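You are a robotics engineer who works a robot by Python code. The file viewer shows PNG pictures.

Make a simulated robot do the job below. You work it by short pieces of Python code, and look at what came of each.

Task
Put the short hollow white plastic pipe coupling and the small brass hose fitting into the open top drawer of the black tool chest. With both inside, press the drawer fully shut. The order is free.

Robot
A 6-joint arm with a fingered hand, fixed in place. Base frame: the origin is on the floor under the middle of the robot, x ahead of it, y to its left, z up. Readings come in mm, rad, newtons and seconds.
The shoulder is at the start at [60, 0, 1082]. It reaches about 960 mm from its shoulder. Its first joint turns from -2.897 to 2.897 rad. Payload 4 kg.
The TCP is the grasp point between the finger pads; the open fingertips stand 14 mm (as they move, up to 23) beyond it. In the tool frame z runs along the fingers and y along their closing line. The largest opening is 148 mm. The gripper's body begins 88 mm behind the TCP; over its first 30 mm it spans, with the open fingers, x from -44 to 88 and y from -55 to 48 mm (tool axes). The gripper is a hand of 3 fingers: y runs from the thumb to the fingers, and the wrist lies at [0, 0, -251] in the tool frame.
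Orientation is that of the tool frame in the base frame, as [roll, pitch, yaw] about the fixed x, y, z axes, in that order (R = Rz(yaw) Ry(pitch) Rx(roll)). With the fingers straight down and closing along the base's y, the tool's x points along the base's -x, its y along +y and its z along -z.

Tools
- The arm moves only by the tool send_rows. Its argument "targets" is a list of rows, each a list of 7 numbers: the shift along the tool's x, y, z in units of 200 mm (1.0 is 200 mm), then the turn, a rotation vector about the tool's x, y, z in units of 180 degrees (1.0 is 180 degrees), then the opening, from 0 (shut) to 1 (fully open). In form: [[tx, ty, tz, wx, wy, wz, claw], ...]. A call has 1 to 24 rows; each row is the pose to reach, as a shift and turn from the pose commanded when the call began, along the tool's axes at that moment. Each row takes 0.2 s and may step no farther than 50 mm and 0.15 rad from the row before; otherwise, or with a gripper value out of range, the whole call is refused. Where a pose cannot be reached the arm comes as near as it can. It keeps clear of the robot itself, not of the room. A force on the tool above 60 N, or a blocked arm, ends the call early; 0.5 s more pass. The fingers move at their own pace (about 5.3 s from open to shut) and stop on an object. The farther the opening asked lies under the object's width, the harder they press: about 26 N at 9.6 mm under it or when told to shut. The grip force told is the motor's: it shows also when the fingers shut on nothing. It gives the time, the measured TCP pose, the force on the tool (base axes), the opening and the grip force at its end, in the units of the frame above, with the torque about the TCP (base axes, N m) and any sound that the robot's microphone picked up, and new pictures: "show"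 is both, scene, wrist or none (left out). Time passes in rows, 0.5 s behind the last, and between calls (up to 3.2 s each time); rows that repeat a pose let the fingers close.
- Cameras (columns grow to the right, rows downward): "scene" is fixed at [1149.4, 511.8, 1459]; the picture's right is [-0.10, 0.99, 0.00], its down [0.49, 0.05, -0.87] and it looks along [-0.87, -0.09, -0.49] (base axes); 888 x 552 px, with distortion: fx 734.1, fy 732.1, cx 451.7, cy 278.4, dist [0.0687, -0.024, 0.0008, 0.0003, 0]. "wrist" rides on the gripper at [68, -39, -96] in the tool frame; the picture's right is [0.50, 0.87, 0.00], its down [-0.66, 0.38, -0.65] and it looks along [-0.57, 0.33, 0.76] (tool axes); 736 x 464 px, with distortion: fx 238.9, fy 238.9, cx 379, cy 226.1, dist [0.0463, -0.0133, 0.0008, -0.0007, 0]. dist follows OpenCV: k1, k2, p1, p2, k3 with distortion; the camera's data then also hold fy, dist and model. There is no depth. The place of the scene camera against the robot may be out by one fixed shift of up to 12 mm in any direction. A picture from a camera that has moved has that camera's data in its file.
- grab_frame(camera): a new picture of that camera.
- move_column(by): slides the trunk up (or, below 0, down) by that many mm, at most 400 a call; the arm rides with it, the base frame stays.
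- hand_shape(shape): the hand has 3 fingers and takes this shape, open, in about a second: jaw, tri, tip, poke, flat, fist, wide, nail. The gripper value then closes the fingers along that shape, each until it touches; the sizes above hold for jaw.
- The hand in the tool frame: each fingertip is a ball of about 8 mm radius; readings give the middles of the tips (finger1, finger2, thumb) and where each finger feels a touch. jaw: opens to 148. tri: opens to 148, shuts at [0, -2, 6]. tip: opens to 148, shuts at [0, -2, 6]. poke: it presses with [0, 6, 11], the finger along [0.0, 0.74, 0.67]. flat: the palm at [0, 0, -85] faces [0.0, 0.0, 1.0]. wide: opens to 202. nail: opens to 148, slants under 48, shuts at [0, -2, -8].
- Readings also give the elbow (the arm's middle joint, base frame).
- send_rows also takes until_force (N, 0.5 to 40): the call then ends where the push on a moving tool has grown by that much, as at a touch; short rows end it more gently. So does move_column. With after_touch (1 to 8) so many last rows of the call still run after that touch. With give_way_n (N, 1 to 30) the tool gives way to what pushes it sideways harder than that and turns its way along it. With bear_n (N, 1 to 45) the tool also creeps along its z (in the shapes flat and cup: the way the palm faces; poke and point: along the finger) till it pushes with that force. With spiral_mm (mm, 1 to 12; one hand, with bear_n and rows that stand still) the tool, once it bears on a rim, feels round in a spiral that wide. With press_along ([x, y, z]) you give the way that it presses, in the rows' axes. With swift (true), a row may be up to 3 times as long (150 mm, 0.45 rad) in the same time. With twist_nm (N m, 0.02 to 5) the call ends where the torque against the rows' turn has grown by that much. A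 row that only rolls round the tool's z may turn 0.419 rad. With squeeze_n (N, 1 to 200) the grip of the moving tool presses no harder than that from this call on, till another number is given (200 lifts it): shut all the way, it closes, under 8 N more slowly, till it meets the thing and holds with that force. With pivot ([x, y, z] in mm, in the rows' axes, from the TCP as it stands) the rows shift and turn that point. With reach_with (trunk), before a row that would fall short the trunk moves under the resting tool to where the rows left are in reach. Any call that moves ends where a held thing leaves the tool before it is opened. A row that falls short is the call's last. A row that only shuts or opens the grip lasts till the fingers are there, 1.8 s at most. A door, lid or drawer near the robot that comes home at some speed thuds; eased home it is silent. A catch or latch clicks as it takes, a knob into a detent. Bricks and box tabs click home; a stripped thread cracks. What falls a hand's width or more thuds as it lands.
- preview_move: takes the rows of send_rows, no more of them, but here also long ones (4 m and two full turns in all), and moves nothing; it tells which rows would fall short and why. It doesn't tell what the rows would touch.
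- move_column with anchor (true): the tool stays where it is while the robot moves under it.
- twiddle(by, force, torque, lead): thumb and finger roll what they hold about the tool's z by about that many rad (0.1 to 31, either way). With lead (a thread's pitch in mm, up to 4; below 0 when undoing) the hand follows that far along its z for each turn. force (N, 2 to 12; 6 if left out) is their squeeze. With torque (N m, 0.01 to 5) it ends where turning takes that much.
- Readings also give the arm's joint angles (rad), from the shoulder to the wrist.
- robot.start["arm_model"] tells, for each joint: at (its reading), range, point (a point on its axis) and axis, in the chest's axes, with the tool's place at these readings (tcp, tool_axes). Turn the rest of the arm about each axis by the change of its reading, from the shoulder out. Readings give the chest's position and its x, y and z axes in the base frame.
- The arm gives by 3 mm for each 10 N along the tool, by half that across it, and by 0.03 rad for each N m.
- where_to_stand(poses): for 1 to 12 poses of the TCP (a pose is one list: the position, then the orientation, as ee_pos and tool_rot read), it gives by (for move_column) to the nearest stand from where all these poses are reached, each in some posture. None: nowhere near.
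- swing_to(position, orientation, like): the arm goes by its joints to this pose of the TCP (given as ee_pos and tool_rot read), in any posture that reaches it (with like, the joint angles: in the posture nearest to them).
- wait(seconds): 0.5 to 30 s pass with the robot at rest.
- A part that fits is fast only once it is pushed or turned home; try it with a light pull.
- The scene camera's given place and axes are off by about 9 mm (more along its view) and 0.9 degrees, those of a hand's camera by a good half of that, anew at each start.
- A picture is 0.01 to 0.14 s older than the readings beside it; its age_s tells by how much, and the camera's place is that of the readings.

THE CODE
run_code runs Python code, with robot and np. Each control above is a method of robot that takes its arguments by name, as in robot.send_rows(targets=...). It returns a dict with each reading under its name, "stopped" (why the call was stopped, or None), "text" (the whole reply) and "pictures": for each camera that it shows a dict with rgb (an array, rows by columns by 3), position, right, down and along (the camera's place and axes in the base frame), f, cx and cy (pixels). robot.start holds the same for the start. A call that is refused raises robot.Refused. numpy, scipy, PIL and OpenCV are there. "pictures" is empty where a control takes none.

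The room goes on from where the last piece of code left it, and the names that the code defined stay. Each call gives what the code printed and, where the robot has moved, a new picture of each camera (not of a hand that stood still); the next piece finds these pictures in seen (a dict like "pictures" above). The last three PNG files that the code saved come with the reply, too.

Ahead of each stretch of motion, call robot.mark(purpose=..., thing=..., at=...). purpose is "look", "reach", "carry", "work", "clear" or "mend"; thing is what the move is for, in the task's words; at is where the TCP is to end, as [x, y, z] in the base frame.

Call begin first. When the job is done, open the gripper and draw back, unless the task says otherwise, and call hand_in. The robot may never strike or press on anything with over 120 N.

Request:
begin()

```text
The code runs in /workdir/runs/start0.
clock: 0.0
ee_pos: [41.9, 437.4, 1154.6]
tool_rot: [-3.141, 0.0, 3.141]
force: [0.6, -0.4, -0.1]
torque: [0.0, -0.02, 0.03]
finger_gap: 147.7
grip_force: 0.0
shape: jaw
fingertips: [[71.4, 40.9, 5.3], [-70.7, 41.0, 5.1], [-0.1, -82.0, 6.0]]
joint angles: [-1.611, 0.229, 0.0, 1.62, -0.45, 1.538, -0.412]
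elbow: [56.1, 125.1, 1458.1]
trunk travel left (down, up): [-513.0, 77.0]
chest position: [0.3, 0.2, 1082.0]
chest axes: [[1.0, 0.0, 0.0006], [0.0, 1.0, -0.0012], [-0.0006, 0.0012, 1.0]]
at 0 s; pictures: scene, wrist
```

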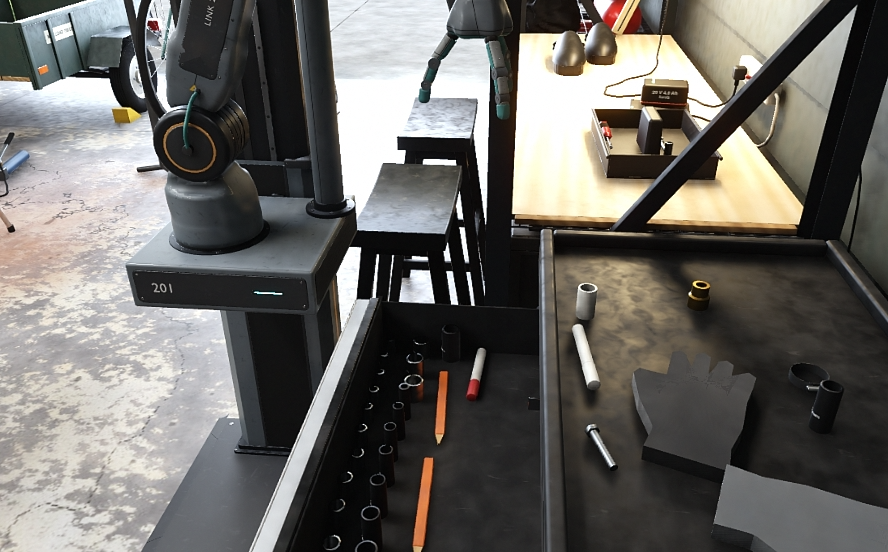

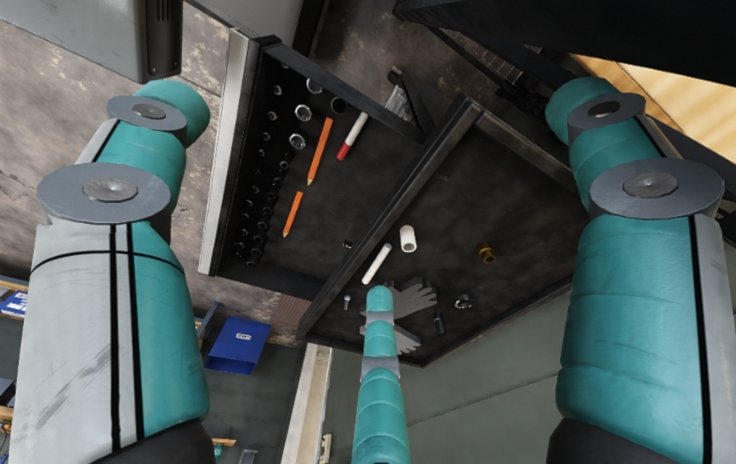

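```python
import cv2, numpy as np
from PIL import Image
s=robot.start
for k,v in s.items():
    if k!='pictures': print(k,':',v)
for n,p in s['pictures'].items():
    print(n,{k:(v if k!='rgb' else v.shape) for k,v in p.items()})
P0=s['pictures']
def crop(p,x0,y0,x1,y1,sc,name,gamma=1.0):
    im=p['rgb'][y0:y1,x0:x1]
    im=cv2.resize(im,None,fx=sc,fy=sc,interpolation=cv2.INTER_CUBIC)
    im=(255*(im/255.)**gamma).astype(np.uint8)
    Image.fromarray(im).save(name)
crop(P0['scene'],520,220,888,552,3,'a.png',0.6)
crop(P0['scene'],240,270,570,552,3,'b.png',0.6)
crop(P0['wrist'],180,0,600,380,3,'c.png',0.6)
```

```text
stopped : None
text : clock: 0.0
ee_pos: [41.9, 437.4, 1154.6]
tool_rot: [-3.141, 0.0, 3.141]
force: [0.6, -0.4, -0.1]
torque: [0.0, -0.02, 0.03]
finger_gap: 147.7
grip_force: 0.0
shape: jaw
fingertips: [[71.4, 40.9, 5.3], [-70.7, 41.0, 5.1], [-0.1, -82.0, 6.0]]
joint angles: [-1.611, 0.229, 0.0, 1.62, -0.45, 1.538, -0.412]
elbow: [56.1, 125.1, 1458.1]
trunk travel left (down, up): [-513.0, 77.0]
chest position: [0.3, 0.2, 1082.0]
chest axes: [[1.0, 0.0, 0.0006], [0.0, 1.0, -0.0012], [-0.0006, 0.0012, 1.0]]
clock : 0.0
ee_pos : [41.9, 437.4, 1154.6]
tool_rot : [-3.141, 0.0, 3.141]
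force : [0.6, -0.4, -0.1]
torque : [0.0, -0.02, 0.03]
finger_gap : 147.7
grip_force : 0.0
shape : jaw
fingertips : [[71.4, 40.9, 5.3], [-70.7, 41.0, 5.1], [-0.1, -82.0, 6.0]]
joint angles : [-1.611, 0.229, 0.0, 1.62, -0.45, 1.538, -0.412]
elbow : [56.1, 125.1, 1458.1]
trunk travel left (down, up) : [-513.0, 77.0]
chest position : [0.3, 0.2, 1082.0]
chest axes : [[1.0, 0.0, 0.0006], [0.0, 1.0, -0.0012], [-0.0006, 0.0012, 1.0]]
arm_model : {'at': [-1.61042, 0.22846, 0.0, 1.62036, -0.45047, 1.53833, -0.41103], 'range': [[-2.86234, 2.86234], [-1.46608, 2.05949], [0.0, 0.0], [0.03491, 2.56563], [-2.86234, 2.86234], [-2.86234, 2.86234], [-3.00197, 3.00197]], 'point': [[60.5, -1.1, -165.5], [60.6, -1.3, 0.5], [59.6, 25.2, 115.1], [55.9, 123.6, 374.1], [51.7, 229.8, 383.0], [43.6, 433.7, 325.0], [43.5, 433.8, 255.0]], 'axis': [[-0.0006, 0.0012, -1.0], [-0.9992, -0.0395, 0.0005], [0.0, 0.0, 0.0], [-0.9992, -0.0395, 0.0005], [-0.0382, 0.9612, -0.2732], [-0.7941, 0.347, -0.4989], [-0.0009, 0.0014, -1.0]], 'slides': [False, False, False, False, False, False, False], 'tcp': [43.4, 434.0, 74.4], 'tool_axes': [[-1.0, 0.0003, 0.0009], [0.0003, 1.0, 0.0014], [-0.0009, 0.0014, -1.0]]}
scene {'position': array([1149.4,  511.8, 1459. ]), 'right': array([-0.1047,  0.9945,  0.    ]), 'down': array([ 0.4857,  0.0511, -0.8726]), 'along': array([-0.8678, -0.0914, -0.4884]), 'f': 734.1, 'cx': 451.7, 'cy': 278.4, 'fy': 732.1, 'dist': array([ 0.0687, -0.024 ,  0.0008,  0.0003,  0.    ]), 'model': 'radial', 'age_s': 0.106, 'rgb': (552, 888, 3)}
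wrist {'position': array([ -25.3,  397.9, 1250.4]), 'right': array([-0.4998,  0.8662, -0.001 ]), 'down': array([0.6543, 0.3783, 0.6547]), 'along': array([ 0.5675,  0.3265, -0.7559]), 'f': 238.9, 'cx': 379.0, 'cy': 226.1, 'fy': 238.9, 'dist': array([ 0.0463, -0.0133,  0.0008, -0.0007,  0.    ]), 'model': 'radial', 'age_s': 0.034, 'rgb': (464, 736, 3)}
at 0 s; pictures: a.png, b.png, c.png
```

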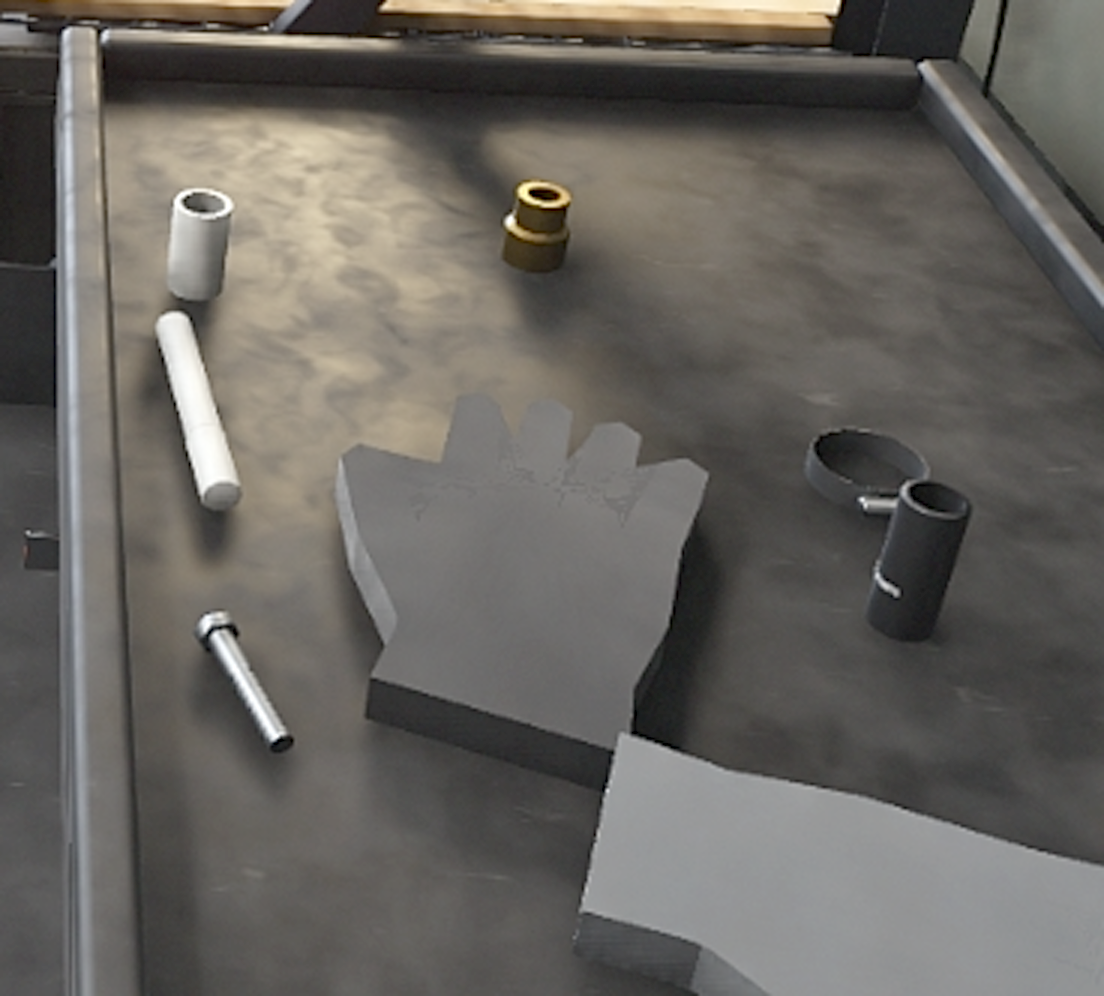

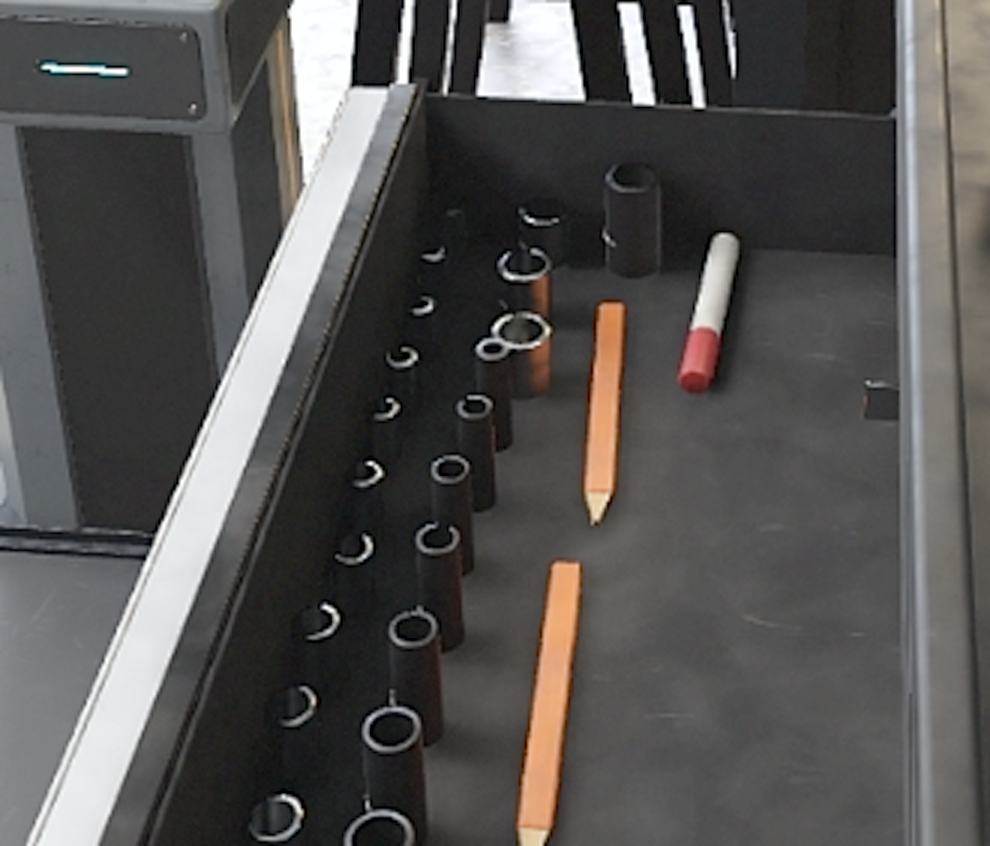

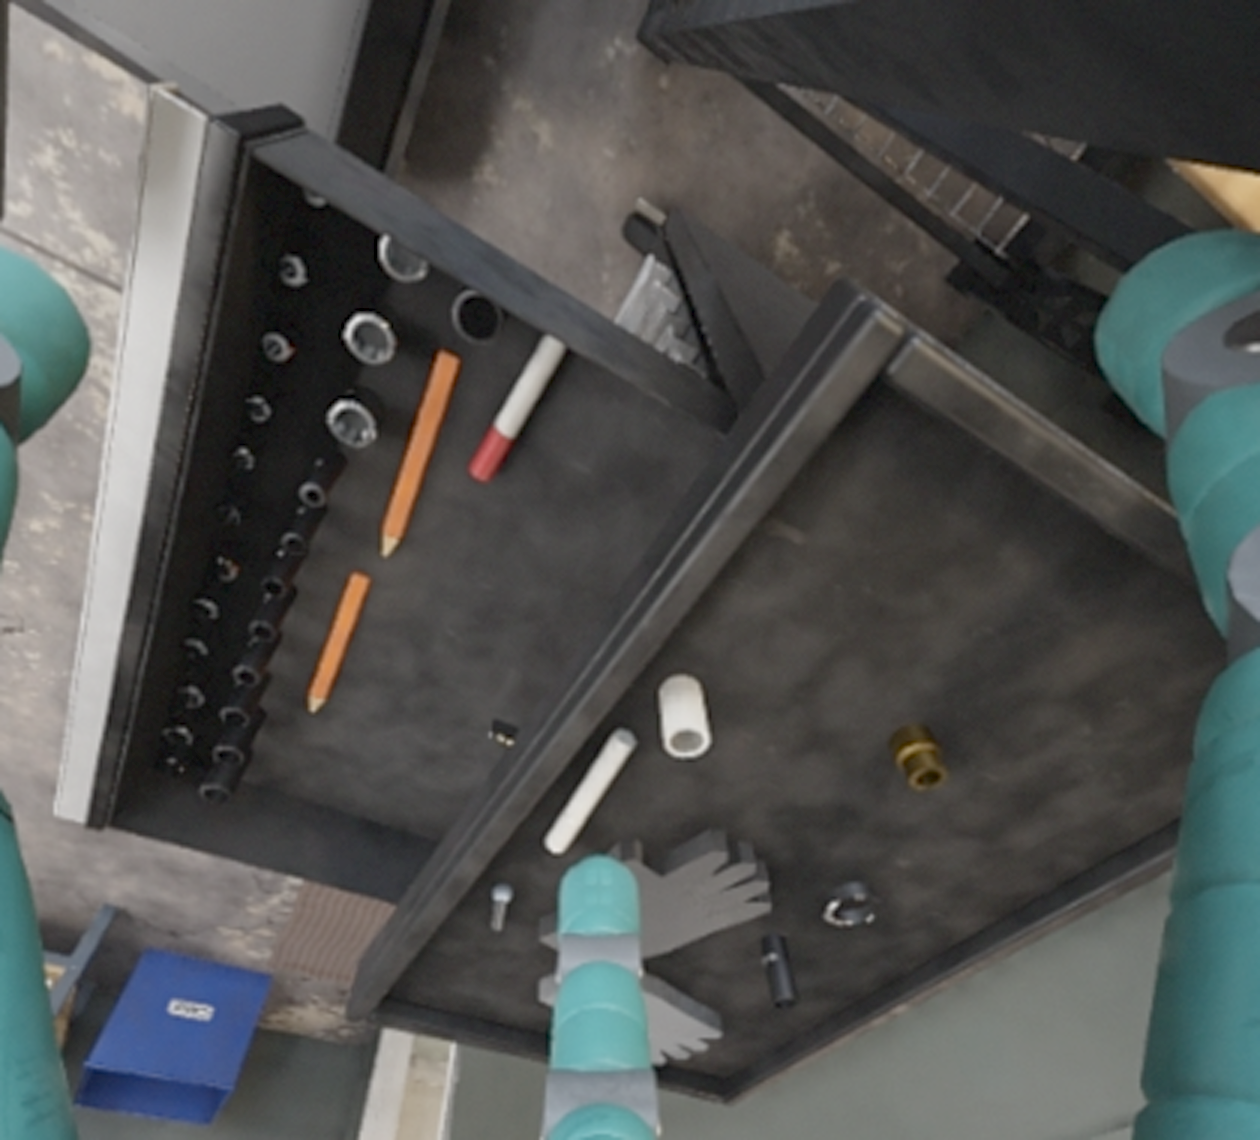

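```python
from scipy.spatial.transform import Rotation as Rot
def K(p): return np.array([[p['f'],0,p['cx']],[0,p.get('fy',p['f']),p['cy']],[0,0,1]])
def ray(p,uv):
    xy=cv2.undistortPoints(np.array([[uv]],float),K(p),np.array(p['dist']))[0,0]
    d=xy[0]*np.array(p['right'])+xy[1]*np.array(p['down'])+np.array(p['along'])
    return np.array(p['position'],float),d/np.linalg.norm(d)
def tri(*obs):
    A=np.zeros((3,3));b=np.zeros(3);rs=[ray(p,uv) for p,uv in obs]
    for o,d in rs:
        M=np.eye(3)-np.outer(d,d);A+=M;b+=M@o
    X=np.linalg.solve(A,b)
    return X.round(1),[round(float(np.linalg.norm(np.cross(X-o,d))),1) for o,d in rs]
def onz(p,uv,z):
    o,d=ray(p,uv);return (o+d*(z-o[2])/d[2]).round(1)
def proj(p,X):
    X=np.atleast_2d(np.array(X,float))-p['position']
    C=np.stack([X@p['right'],X@p['down'],X@p['along']],1)
    return cv2.projectPoints(C,np.zeros(3),np.zeros(3),K(p),np.array(p['dist']))[0][:,0]
def uc(o,sc): return lambda x,y:(o[0]+(x+.5)/sc-.5,o[1]+(y+.5)/sc-.5)
a=uc((520,220),3);b=uc((240,270),3);c=uc((180,0),3)
S,W=P0['scene'],P0['wrist']
pairs0={'coup top':(a(203,203),c(687,739)),'brass top':(a(543,193),c(928,775)),
'chalk near':(a(221,492),c(555,845)),'chalk far':(a(172,322),c(625,740)),
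'bolt head':(a(215,628),c(502,893)),'hose top':(a(935,498),c(785,1000)),
'pencil1 tip':(b(596,524),c(386,557)),'pencil1 end':(b(611,303),c(450,353)),'pencil2 end':(b(566,563),c(360,575)),
'marker red':(b(695,380),c(481,473)),'marker white':(b(725,240),c(556,342)),
'sock1':(b(521,329),c(351,422)),'sock2':(b(524,264),c(369,338)),'blacksock':(b(631,176),c(477,316)),
'handle corner':(b(351,88),c(152,86)),'front corner':(b(422,80),c(282,105)),
'rim corner':(a(80,30),c(868,300)),'rim joint':(a(103,35),c(908,335))}
for k,(u,v) in pairs0.items(): print(k,*tri((S,u),(W,v)))
print(proj(S,[41.9-71.4,437.4+40.9,1149]),proj(S,[41.9+70.7,437.4+41,1149]),proj(S,[41.9,437.4-82,1148.6]))
crop(S,380,0,560,140,6,'a.png',0.7)
crop(S,480,0,888,260,3,'b.png',0.6)
crop(W,0,0,736,464,2,'c.png',0.5)
```

```text
coup top [226.1 607.9 935.6] [1.0, 1.0]
brass top [181.4 773.5 925.6] [0.9, 0.9]
chalk near [406.4 607.9 901.6] [1.2, 1.2]
chalk far [276.8 594.3 900.2] [0.7, 0.7]
bolt head [490.3 600.3 900.9] [1.1, 1.1]
hose top [443.8 860.7 949.8] [0.4, 0.4]
pencil1 tip [339.9 404.7 725.3] [2.3, 2.3]
pencil1 end [161.5 390.5 725.3] [3.1, 3.1]
pencil2 end [368.  392.6 725.4] [3.5, 3.5]
marker red [229.4 443.4 728.9] [2.7, 2.7]
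marker white [114.6 449.8 739.2] [3.9, 3.9]
sock1 [227.8 350.  754.4] [3.9, 3.9]
sock2 [169.1 343.3 754. ] [3.4, 3.4]
blacksock [114.6 397.2 779.5] [2.7, 2.7]
handle corner [ 91.  232.8 814.7] [4.1, 4.1]
front corner [ 69.8 276.1 807.6] [2.8, 2.8]
rim corner [-13.6 547.  907.7] [7.8, 7.8]
rim joint [-11.3 565.6 908.7] [1.9, 1.9]
[[508.14834803  88.71480653]] [[504.35064918 114.83927654]] [[425.8337978   99.10346169]]
at 0 s; pictures: a.png, b.png, c.png
```

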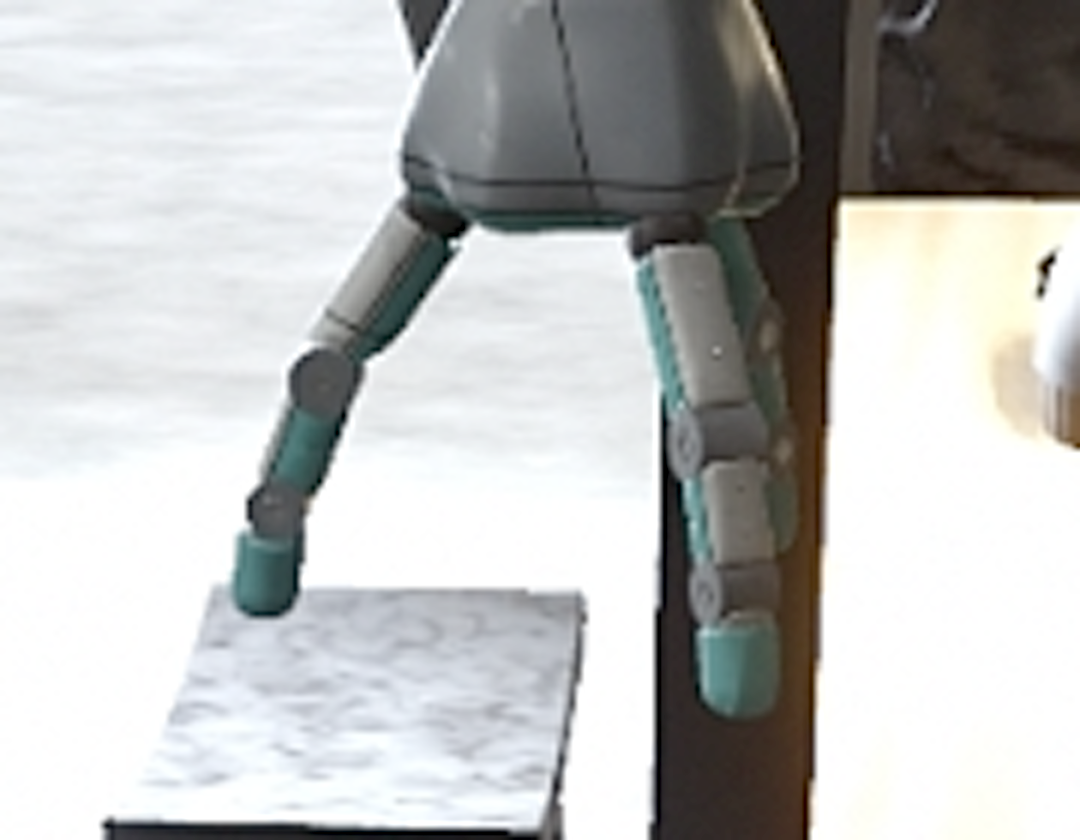

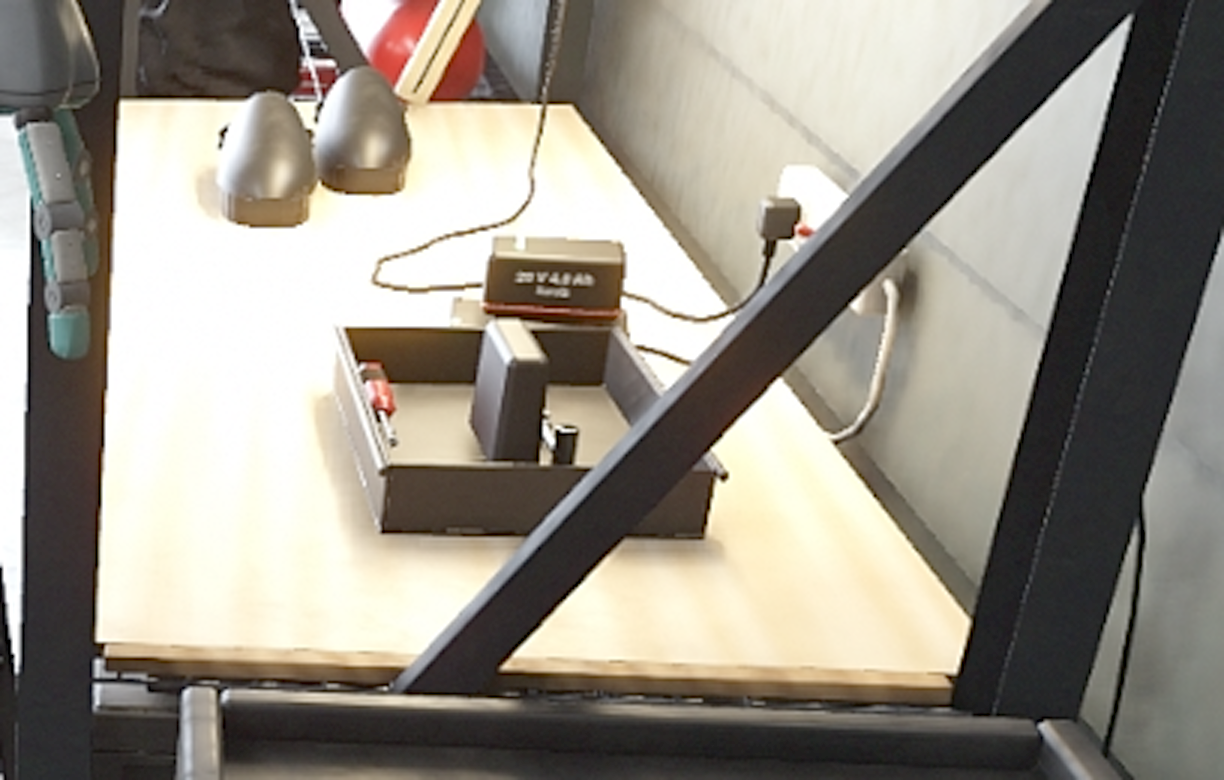

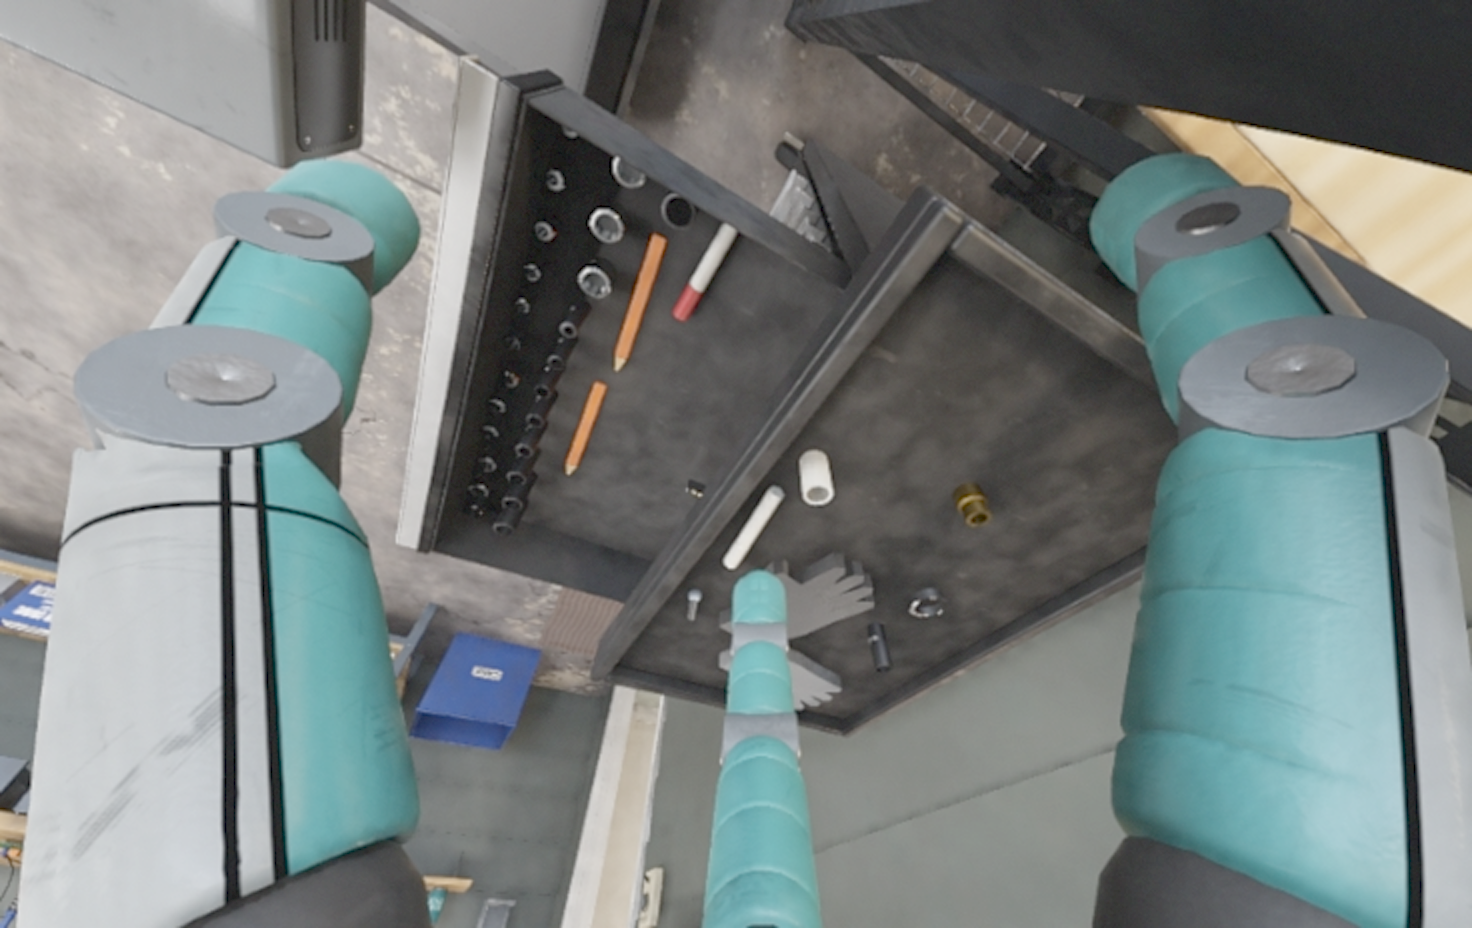

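```python
print('lock?',tri((S,b(872,400)),(W,c(497,730))))
print('far rim corner',tri((S,a(920,65)),(W,c(1250,700))))
for nm,uv in [('rim out',a(60,40)),('rim out',a(68,990)),('rim in',a(101,40)),('rim in',a(138,990))]: print(nm,onz(S,uv,910))
for nm,uv in [('handle out',b(351,88)),('handle out',b(2,840)),('handle in',b(388,90)),('handle in',b(84,840)),('front in',b(422,82)),('front in',b(150,840))]: print(nm,onz(S,uv,812))
for nm,uv in [('handle out',c(152,86)),('handle out',c(56,815)),('front in',c(250,140)),('front in',c(108,825)),('rim',c(868,300)),('rim',c(355,1015)),('rim',c(728,1102))]: print(nm,onz(W,uv,812 if nm!='rim' else 910))
crop(S,565,270,725,335,8,'a.png',0.7)
crop(W,380,210,510,275,9,'b.png',0.7)
R0=Rot.from_euler('xyz',[np.pi,0,np.pi])
def pose(r): return np.array(r['ee_pos'],float),Rot.from_euler('xyz',r['tool_rot'])
cur=pose(s)
def row(p,R,g,base=None):
    p0,Rb=base or cur
    return list(Rb.inv().apply(np.array(p)-p0)/200)+list((Rb.inv()*R).as_rotvec()/np.pi)+[float(np.clip(g/148,0,1))]
def tilt(deg,az,yaw=0):  # fingers lean toward azimuth az
    ax=np.array([np.sin(np.radians(az)),-np.cos(np.radians(az)),0])
    return Rot.from_rotvec(ax*np.radians(deg))*Rot.from_euler('z',yaw,degrees=True)*R0
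print(tilt(30,90).apply([0,0,1]))
print(robot.preview_move(targets=[row([226,608,1000],R0,60),row([226,608,925],R0,60),row([226,608,990],R0,60),row([330,460,990],R0,60),row([330,460,750],R0,60)])['text'])
for t in (0,15,20,25,30):
    print(t,robot.preview_move(targets=[row([181,773,980],tilt(t,81),60),row([181,773,915],tilt(t,81),60)])['text'])
```

```text
lock? (array([372.4, 533.6, 837.9]), [1.1, 1.1])
far rim corner (array([ 41.3, 970.4, 907.6]), [33.7, 33.7])
rim out [ -1.4 542.7 910. ]
rim out [672.2 545.  910. ]
rim in [ -3.8 566.  910. ]
rim in [669.8 566.1 910. ]
handle out [ 89.  236.1 812. ]
handle out [619.8 227.1 812. ]
handle in [ 89.  257.6 812. ]
handle in [617.1 256.3 812. ]
front in [ 78.2 275.2 812. ]
front in [614.9 279.8 812. ]
handle out [ 92.2 227.3 812. ]
handle out [705.3 229.8 812. ]
front in [ 89.6 270.2 812. ]
front in [698.6 272.9 812. ]
rim [-12.7 537.7 910. ]
rim [752.4 556.9 910. ]
rim [ 750.9 1032.1  910. ]
[ 3.06161700e-17  5.00000000e-01 -8.66025404e-01]
every row is in reach
fingertips at the last pose, as now bent (base frame): [[260.0, 499.0, 745.0], [402.0, 499.0, 745.0], [331.0, 376.0, 745.0]]
0 would fall short: row 1, 2 (row 1: the arm is stretched; short by 114.0 mm and 0.0 rad; no clear posture reaches the last pose from here; it does with the tool turned by [0.524, 0.0, 0.0] rad about the base axes; with reach_with the robot looks for a place from which the rows are in reach)
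fingertips at the last pose, as now bent (base frame): [[111.0, 812.0, 910.0], [253.0, 812.0, 910.0], [182.0, 689.0, 910.0]]
15 would fall short: row 1, 2 (row 1: the arm is stretched; short by 34.0 mm and 0.017 rad; no clear posture reaches the last pose from here; it does with the tool turned by [0.262, 0.0, 0.017] rad about the base axes; with reach_with the robot looks for a place from which the rows are in reach)
fingertips at the last pose, as now bent (base frame): [[111.0, 813.0, 918.0], [253.0, 812.0, 924.0], [182.0, 693.0, 890.0]]
20 every row is in reach
fingertips at the last pose, as now bent (base frame): [[111.0, 812.0, 921.0], [252.0, 811.0, 928.0], [183.0, 696.0, 883.0]]
25 every row is in reach
fingertips at the last pose, as now bent (base frame): [[111.0, 812.0, 923.0], [252.0, 810.0, 933.0], [183.0, 699.0, 877.0]]
30 every row is in reach
fingertips at the last pose, as now bent (base frame): [[110.0, 811.0, 926.0], [252.0, 808.0, 937.0], [184.0, 703.0, 871.0]]
at 0 s; pictures: scene, wrist, a.png, b.png
```

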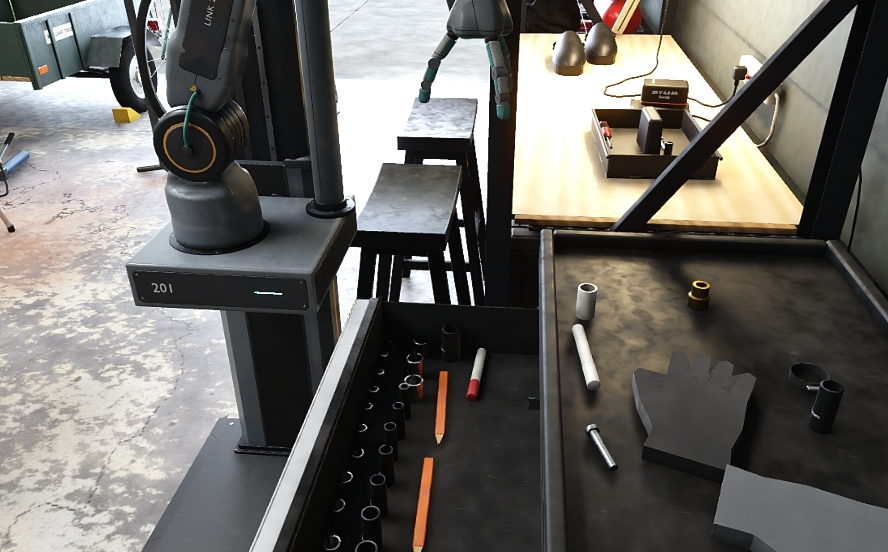

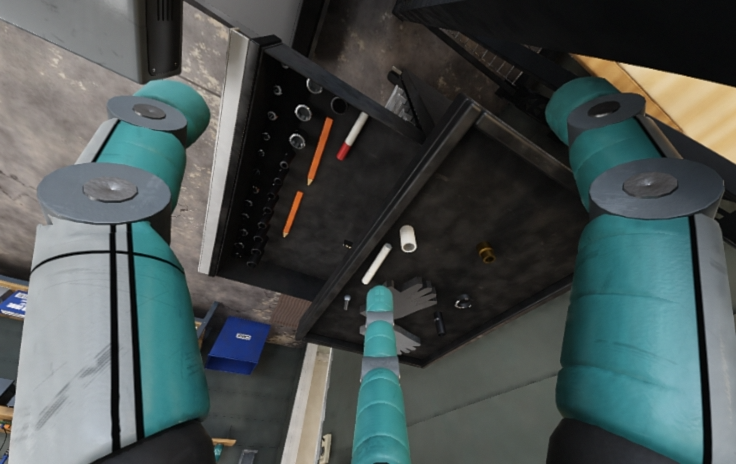

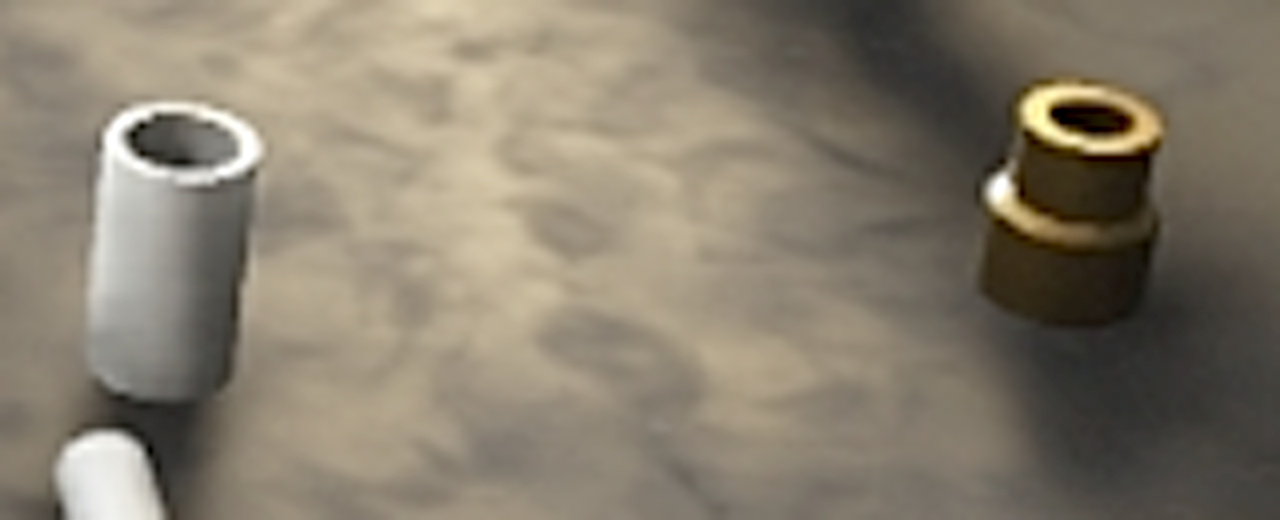

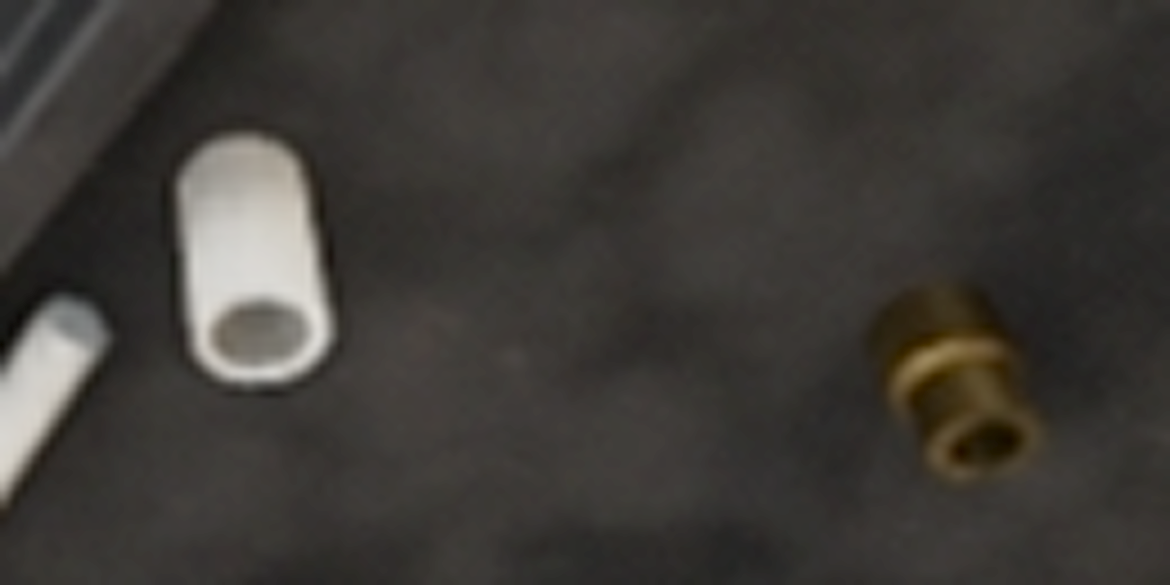

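```python
from scipy.spatial.transform import Slerp
log=[]
def plan(wps,g0,step=35,rstep=0.11,blend=30,nmin=1,ease=True,start=None):
    """wps: list of (p,R,g); rounded polyline, eased"""
    p0,Rs=start or cur
    ps=[np.array(p0,float)]+[np.array(w[0],float) for w in wps]
    Rl=Rot.concatenate([Rs]+[w[1] for w in wps]); gs=[g0]+[w[2] for w in wps]
    L=[max(np.linalg.norm(ps[i+1]-ps[i]),(Rl[i].inv()*Rl[i+1]).magnitude()*step/rstep,1e-3) for i in range(len(wps))]
    T=np.r_[0,np.cumsum(L)];ps=np.array(ps);sl=Slerp(T,Rl)
    n=max(nmin,int(np.ceil(T[-1]/step))+(2 if ease else 0))
    v=np.ones(n)
    if ease and n>=5: v[0]=v[-1]=.33;v[1]=v[-2]=.7
    u=np.cumsum(v)/v.sum()*T[-1];u[-1]=T[-1]
    out=[]
    for t in u:
        w=min(blend,t,T[-1]-t);tt=np.clip(np.linspace(t-w,t+w,15),0,T[-1])
        out.append((np.array([np.interp(tt,T,ps[:,k]).mean() for k in range(3)]),sl(tt).mean(),float(np.interp(t,T,gs))))
    return out
def send(pl,**kw):
    global cur,last
    r=robot.send_rows(targets=[row(*q) for q in pl],**kw)
    cur=(np.array(pl[-1][0],float),pl[-1][1]) if not r['stopped'] else pose(r)
    last=r;log.append(r);print(r['text']);return r
def prev(pl): print(len(pl),robot.preview_move(targets=[row(*q) for q in pl])['text'])
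pl=plan([([226,608,1020],R0,62),([226,608,975],R0,52)],148,nmin=16)
prev(pl)
robot.mark(purpose='reach',thing='white plastic pipe coupling',at=[226,608,926])
r=send(pl)
```

```text
16 every row is in reach
fingertips at the last pose, as now bent (base frame): [[156.0, 647.0, 970.0], [298.0, 647.0, 970.0], [227.0, 524.0, 970.0]]
clock: 4.5
ee_pos: [226.3, 605.9, 976.2]
tool_rot: [-3.141, 0.0, 3.141]
force: [0.4, -0.4, -0.9]
torque: [-0.01, 0.01, 0.01]
finger_gap: 52.1
grip_force: 0.0
shape: jaw
fingertips: [[28.7, 16.0, 6.2], [-29.3, 16.7, 7.1], [-0.4, -34.6, 5.5]]
joint angles: [-1.302, 0.866, 0.0, 1.08, -0.403, 1.414, -0.672]
elbow: [147.1, 310.1, 1305.5]
joints allow a turn about the tool's z of: [3.665, -2.269]
trunk travel left (down, up): [-513.0, 77.0]
chest position: [0.7, 0.7, 1082.0]
chest axes: [[1.0, 0.0, 0.0002], [0.0, 1.0, -0.0017], [-0.0002, 0.0017, 1.0]]
at 4 s; pictures: scene, wrist
```

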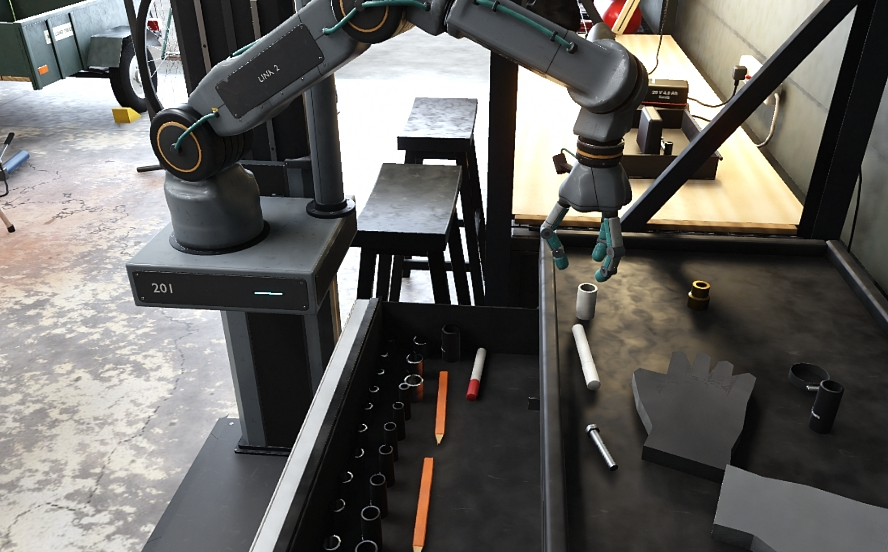

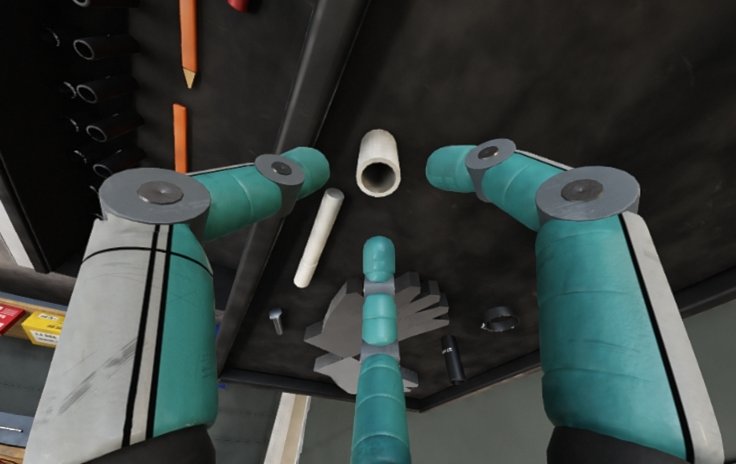

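```python
P1=seen;r1=r;S1,W1=P1['scene'],P1['wrist']
def tips(r):
    p,R=pose(r);return p+R.apply(np.array(r['fingertips']))
def circ(cn,rad,R=None,n=40):
    t=np.linspace(0,2*np.pi,n);X=np.stack([rad*np.cos(t),rad*np.sin(t),0*t],1)
    return np.array(cn)+(X if R is None else R.apply(X))
def ball(p,cn,rad=8):
    d=np.array(cn)-p['position'];return circ(cn,rad,Rot.align_vectors([d],[[0,0,1]])[0])
def over(p,box,sc,name,curves,gamma=.7):
    x0,y0,x1,y1=box
    im=cv2.resize(p['rgb'][y0:y1,x0:x1],None,fx=sc,fy=sc,interpolation=cv2.INTER_CUBIC)
    im=(255*(im/255.)**gamma).astype(np.uint8)
    for C in curves:
        uv=(proj(p,C)-[x0,y0]+.5)*sc-.5
        cv2.polylines(im,[uv.round().astype(np.int32)],False,(255,0,0),1,cv2.LINE_AA)
    Image.fromarray(im).save(name)
cc=[circ([226.1,607.9,935.6],14.2),circ([226.1,607.9,890],14.2)]
over(S1,(535,230,645,335),9,'a.png',cc+[ball(S1,t) for t in tips(r)])
over(W1,(270,110,490,300),5,'b.png',cc+[ball(W1,t) for t in tips(r)])
print(tri((S,a(203,203)),(W1,(378.7,177.5))),tri((W,c(687,739)),(W1,(378.7,177.5))))
print('pencil tip',tri((S,b(596,524)),(W1,(190.5,89))),tri((W,c(386,557)),(W1,(190.5,89))))
print('pencil2 end',tri((S,b(566,563)),(W1,(179.5,105))),tri((W,c(360,575)),(W1,(179.5,105))))
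```

```text
(array([225.9, 607.4, 935.7]), [1.3, 1.3]) (array([225.1, 605.8, 936.9]), [0.2, 0.2])
pencil tip (array([339.1, 403.3, 726.8]), [4.0, 4.0]) (array([335.3, 402.2, 733.1]), [0.4, 0.4])
pencil2 end (array([367. , 392.3, 726.7]), [4.2, 4.2]) (array([365.2, 389.3, 729.6]), [0.0, 0.0])
at 4 s; pictures: a.png, b.png
```

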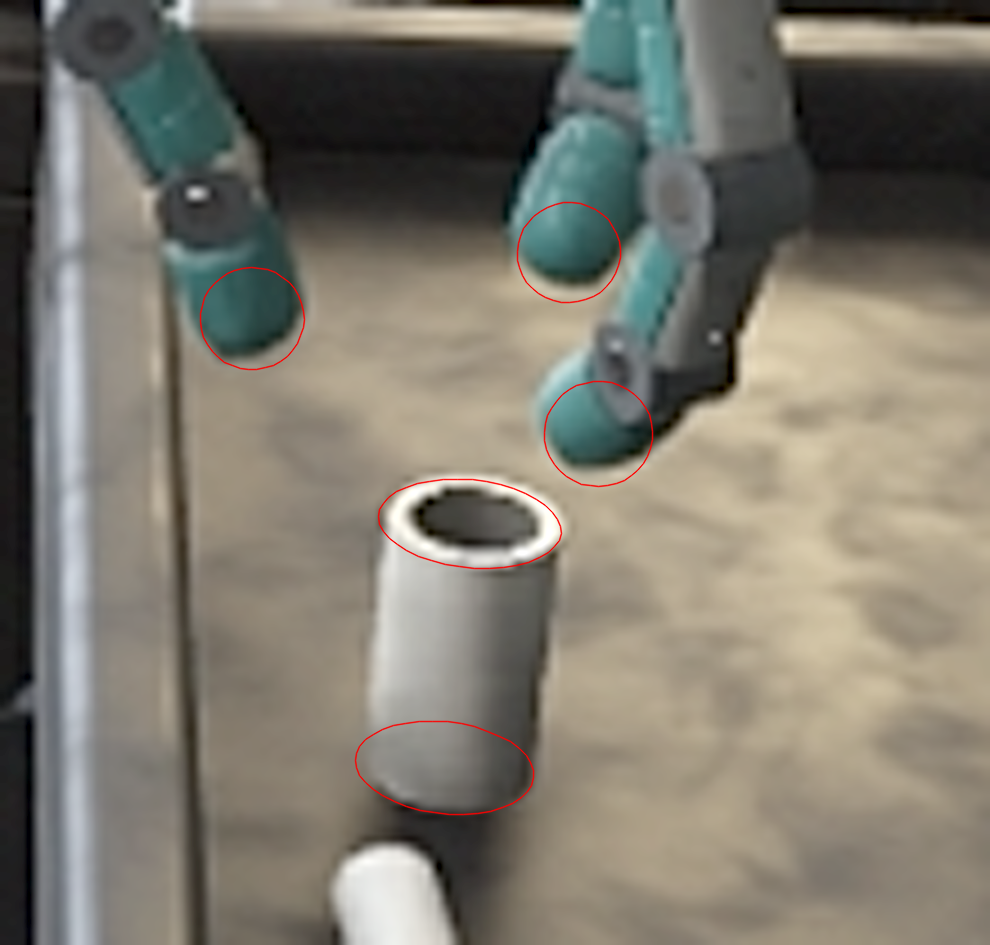

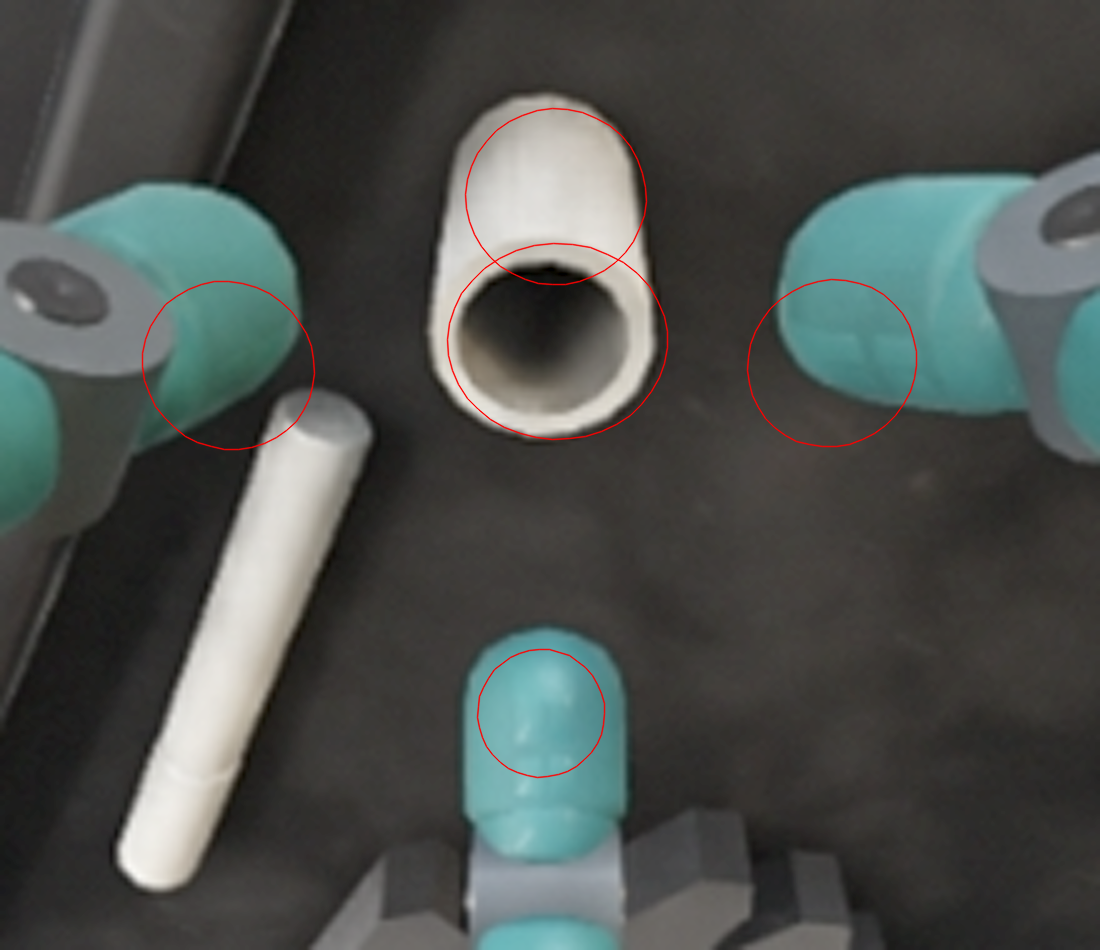

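```python
from scipy.optimize import least_squares
def adj(p,x):
    q=dict(p);M=np.stack([p['right'],p['down'],p['along']],1)
    q['position']=np.array(p['position'])+M@x[:3];M2=M@Rot.from_rotvec(x[3:6]).as_matrix()
    q['right'],q['down'],q['along']=M2.T;return q
def fix(p,x=None):
    x=cal if x is None else x
    return adj(p,x[:6] if p['f']>500 else x[6:12])
s1=uc((535,230),9);w1=uc((270,110),5);s0=uc((380,0),6)
t0,t1=tips(s),tips(r1)
known=[(S,s0(266,584),t0[2],.7),(S,s0(738,680),t0[1],.7),
(S1,s1(566,231),t1[0],.6),(S1,s1(591,412),t1[1],.6),(S1,s1(246,303),t1[2],.6),
(W1,w1(872,288),t1[0],2),(W1,w1(545,700),t1[1],2),(W1,w1(207,290),t1[2],2),
(W,(577,111),t0[0],3),(W,(379.5,297),t0[1],1.5),(W,(177,113),t0[2],3)]
feat={k:[(S,u),(W,v)] for k,(u,v) in pairs0.items() if k not in('rim corner','marker white')}
feat['coup top'].append((W1,w1(543,337)));feat['pencil1 tip'].append((W1,(190.5,89)));feat['pencil2 end'].append((W1,(179.5,105)))
feat['bolt head'].append((W1,(275.5,314)));feat['chalk near'].append((W1,w1(157,862)));feat['chalk far'].append((W1,w1(322,420)))
def ba():
    ks=list(feat);X0=np.concatenate([tri(*feat[k])[0] for k in ks])
    sg=np.array([8,8,10,.012,.012,.012,3.5,3.5,5,.007,.007,.007])
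    def res(x):
        o=[x[:12]/sg]
        for p,uv,X,sd in known:o.append((proj(fix(p,x),X)[0]-uv)/sd)
        for i,k in enumerate(ks):
            for p,uv in feat[k]:o.append((proj(fix(p,x),x[12+3*i:15+3*i])[0]-uv)/.7)
        return np.concatenate(o)
    f=least_squares(res,np.r_[np.zeros(12),X0],x_scale=np.r_[sg,np.ones(len(X0))*5],loss='soft_l1')
    print(f.x[:12].round(4),'cost',f.cost);print(f.fun[12:12+2*len(known)].round(1))
    pts={k:f.x[12+3*i:15+3*i].round(1) for i,k in enumerate(ks)}
    for k in ks:print(k,pts[k])
    return f.x[:12],pts
cal,pts=ba()
ct=pts['coup top'];cc=[circ(ct,14.2),circ(ct-[0,0,45.6],14.2)]
over(fix(S1),(535,230,645,335),9,'a.png',cc+[ball(S1,t) for t in t1])
over(fix(W1),(270,110,490,300),5,'b.png',cc+[ball(W1,t) for t in t1])
over(fix(W),(100,50,660,350),2,'c.png',cc+[ball(W,t) for t in t0])
```

```text
[ 4.65520e+00 -2.57930e+00  1.51210e+00 -4.50000e-03 -3.40000e-03
  5.50000e-03 -4.80800e-01  3.72510e+00  1.10301e+01 -1.90000e-03
  1.90000e-03  3.40000e-03] cost 19.97661983385735
[ 0.4  0.4  0.3 -0.8 -0.5  0.1  0.3  0.3 -0.1 -0.6 -1.   0.7 -0.2 -1.2
 -0.9  0.9 -0.  -0.7  0.8  0.3  3.3 -0.8]
coup top [231.7 609.  935.8]
brass top [188.  773.1 925.3]
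chalk near [408.8 609.3 901.3]
chalk far [280.7 595.2 900. ]
bolt head [492.1 602.2 900.8]
hose top [447.7 859.9 949.2]
pencil1 tip [344.3 407.8 726.7]
pencil1 end [168.  394.1 726.8]
pencil2 end [371.9 396.5 726.4]
marker red [235.  446.3 730.4]
sock1 [233.  354.1 755.5]
sock2 [175.2 347.3 755.3]
blacksock [121.6 400.9 780.8]
handle corner [ 98.  237.8 815.4]
front corner [ 76.7 286.9 810. ]
rim joint [ -2.2 567.1 909.1]
at 4 s; pictures: a.png, b.png, c.png
```

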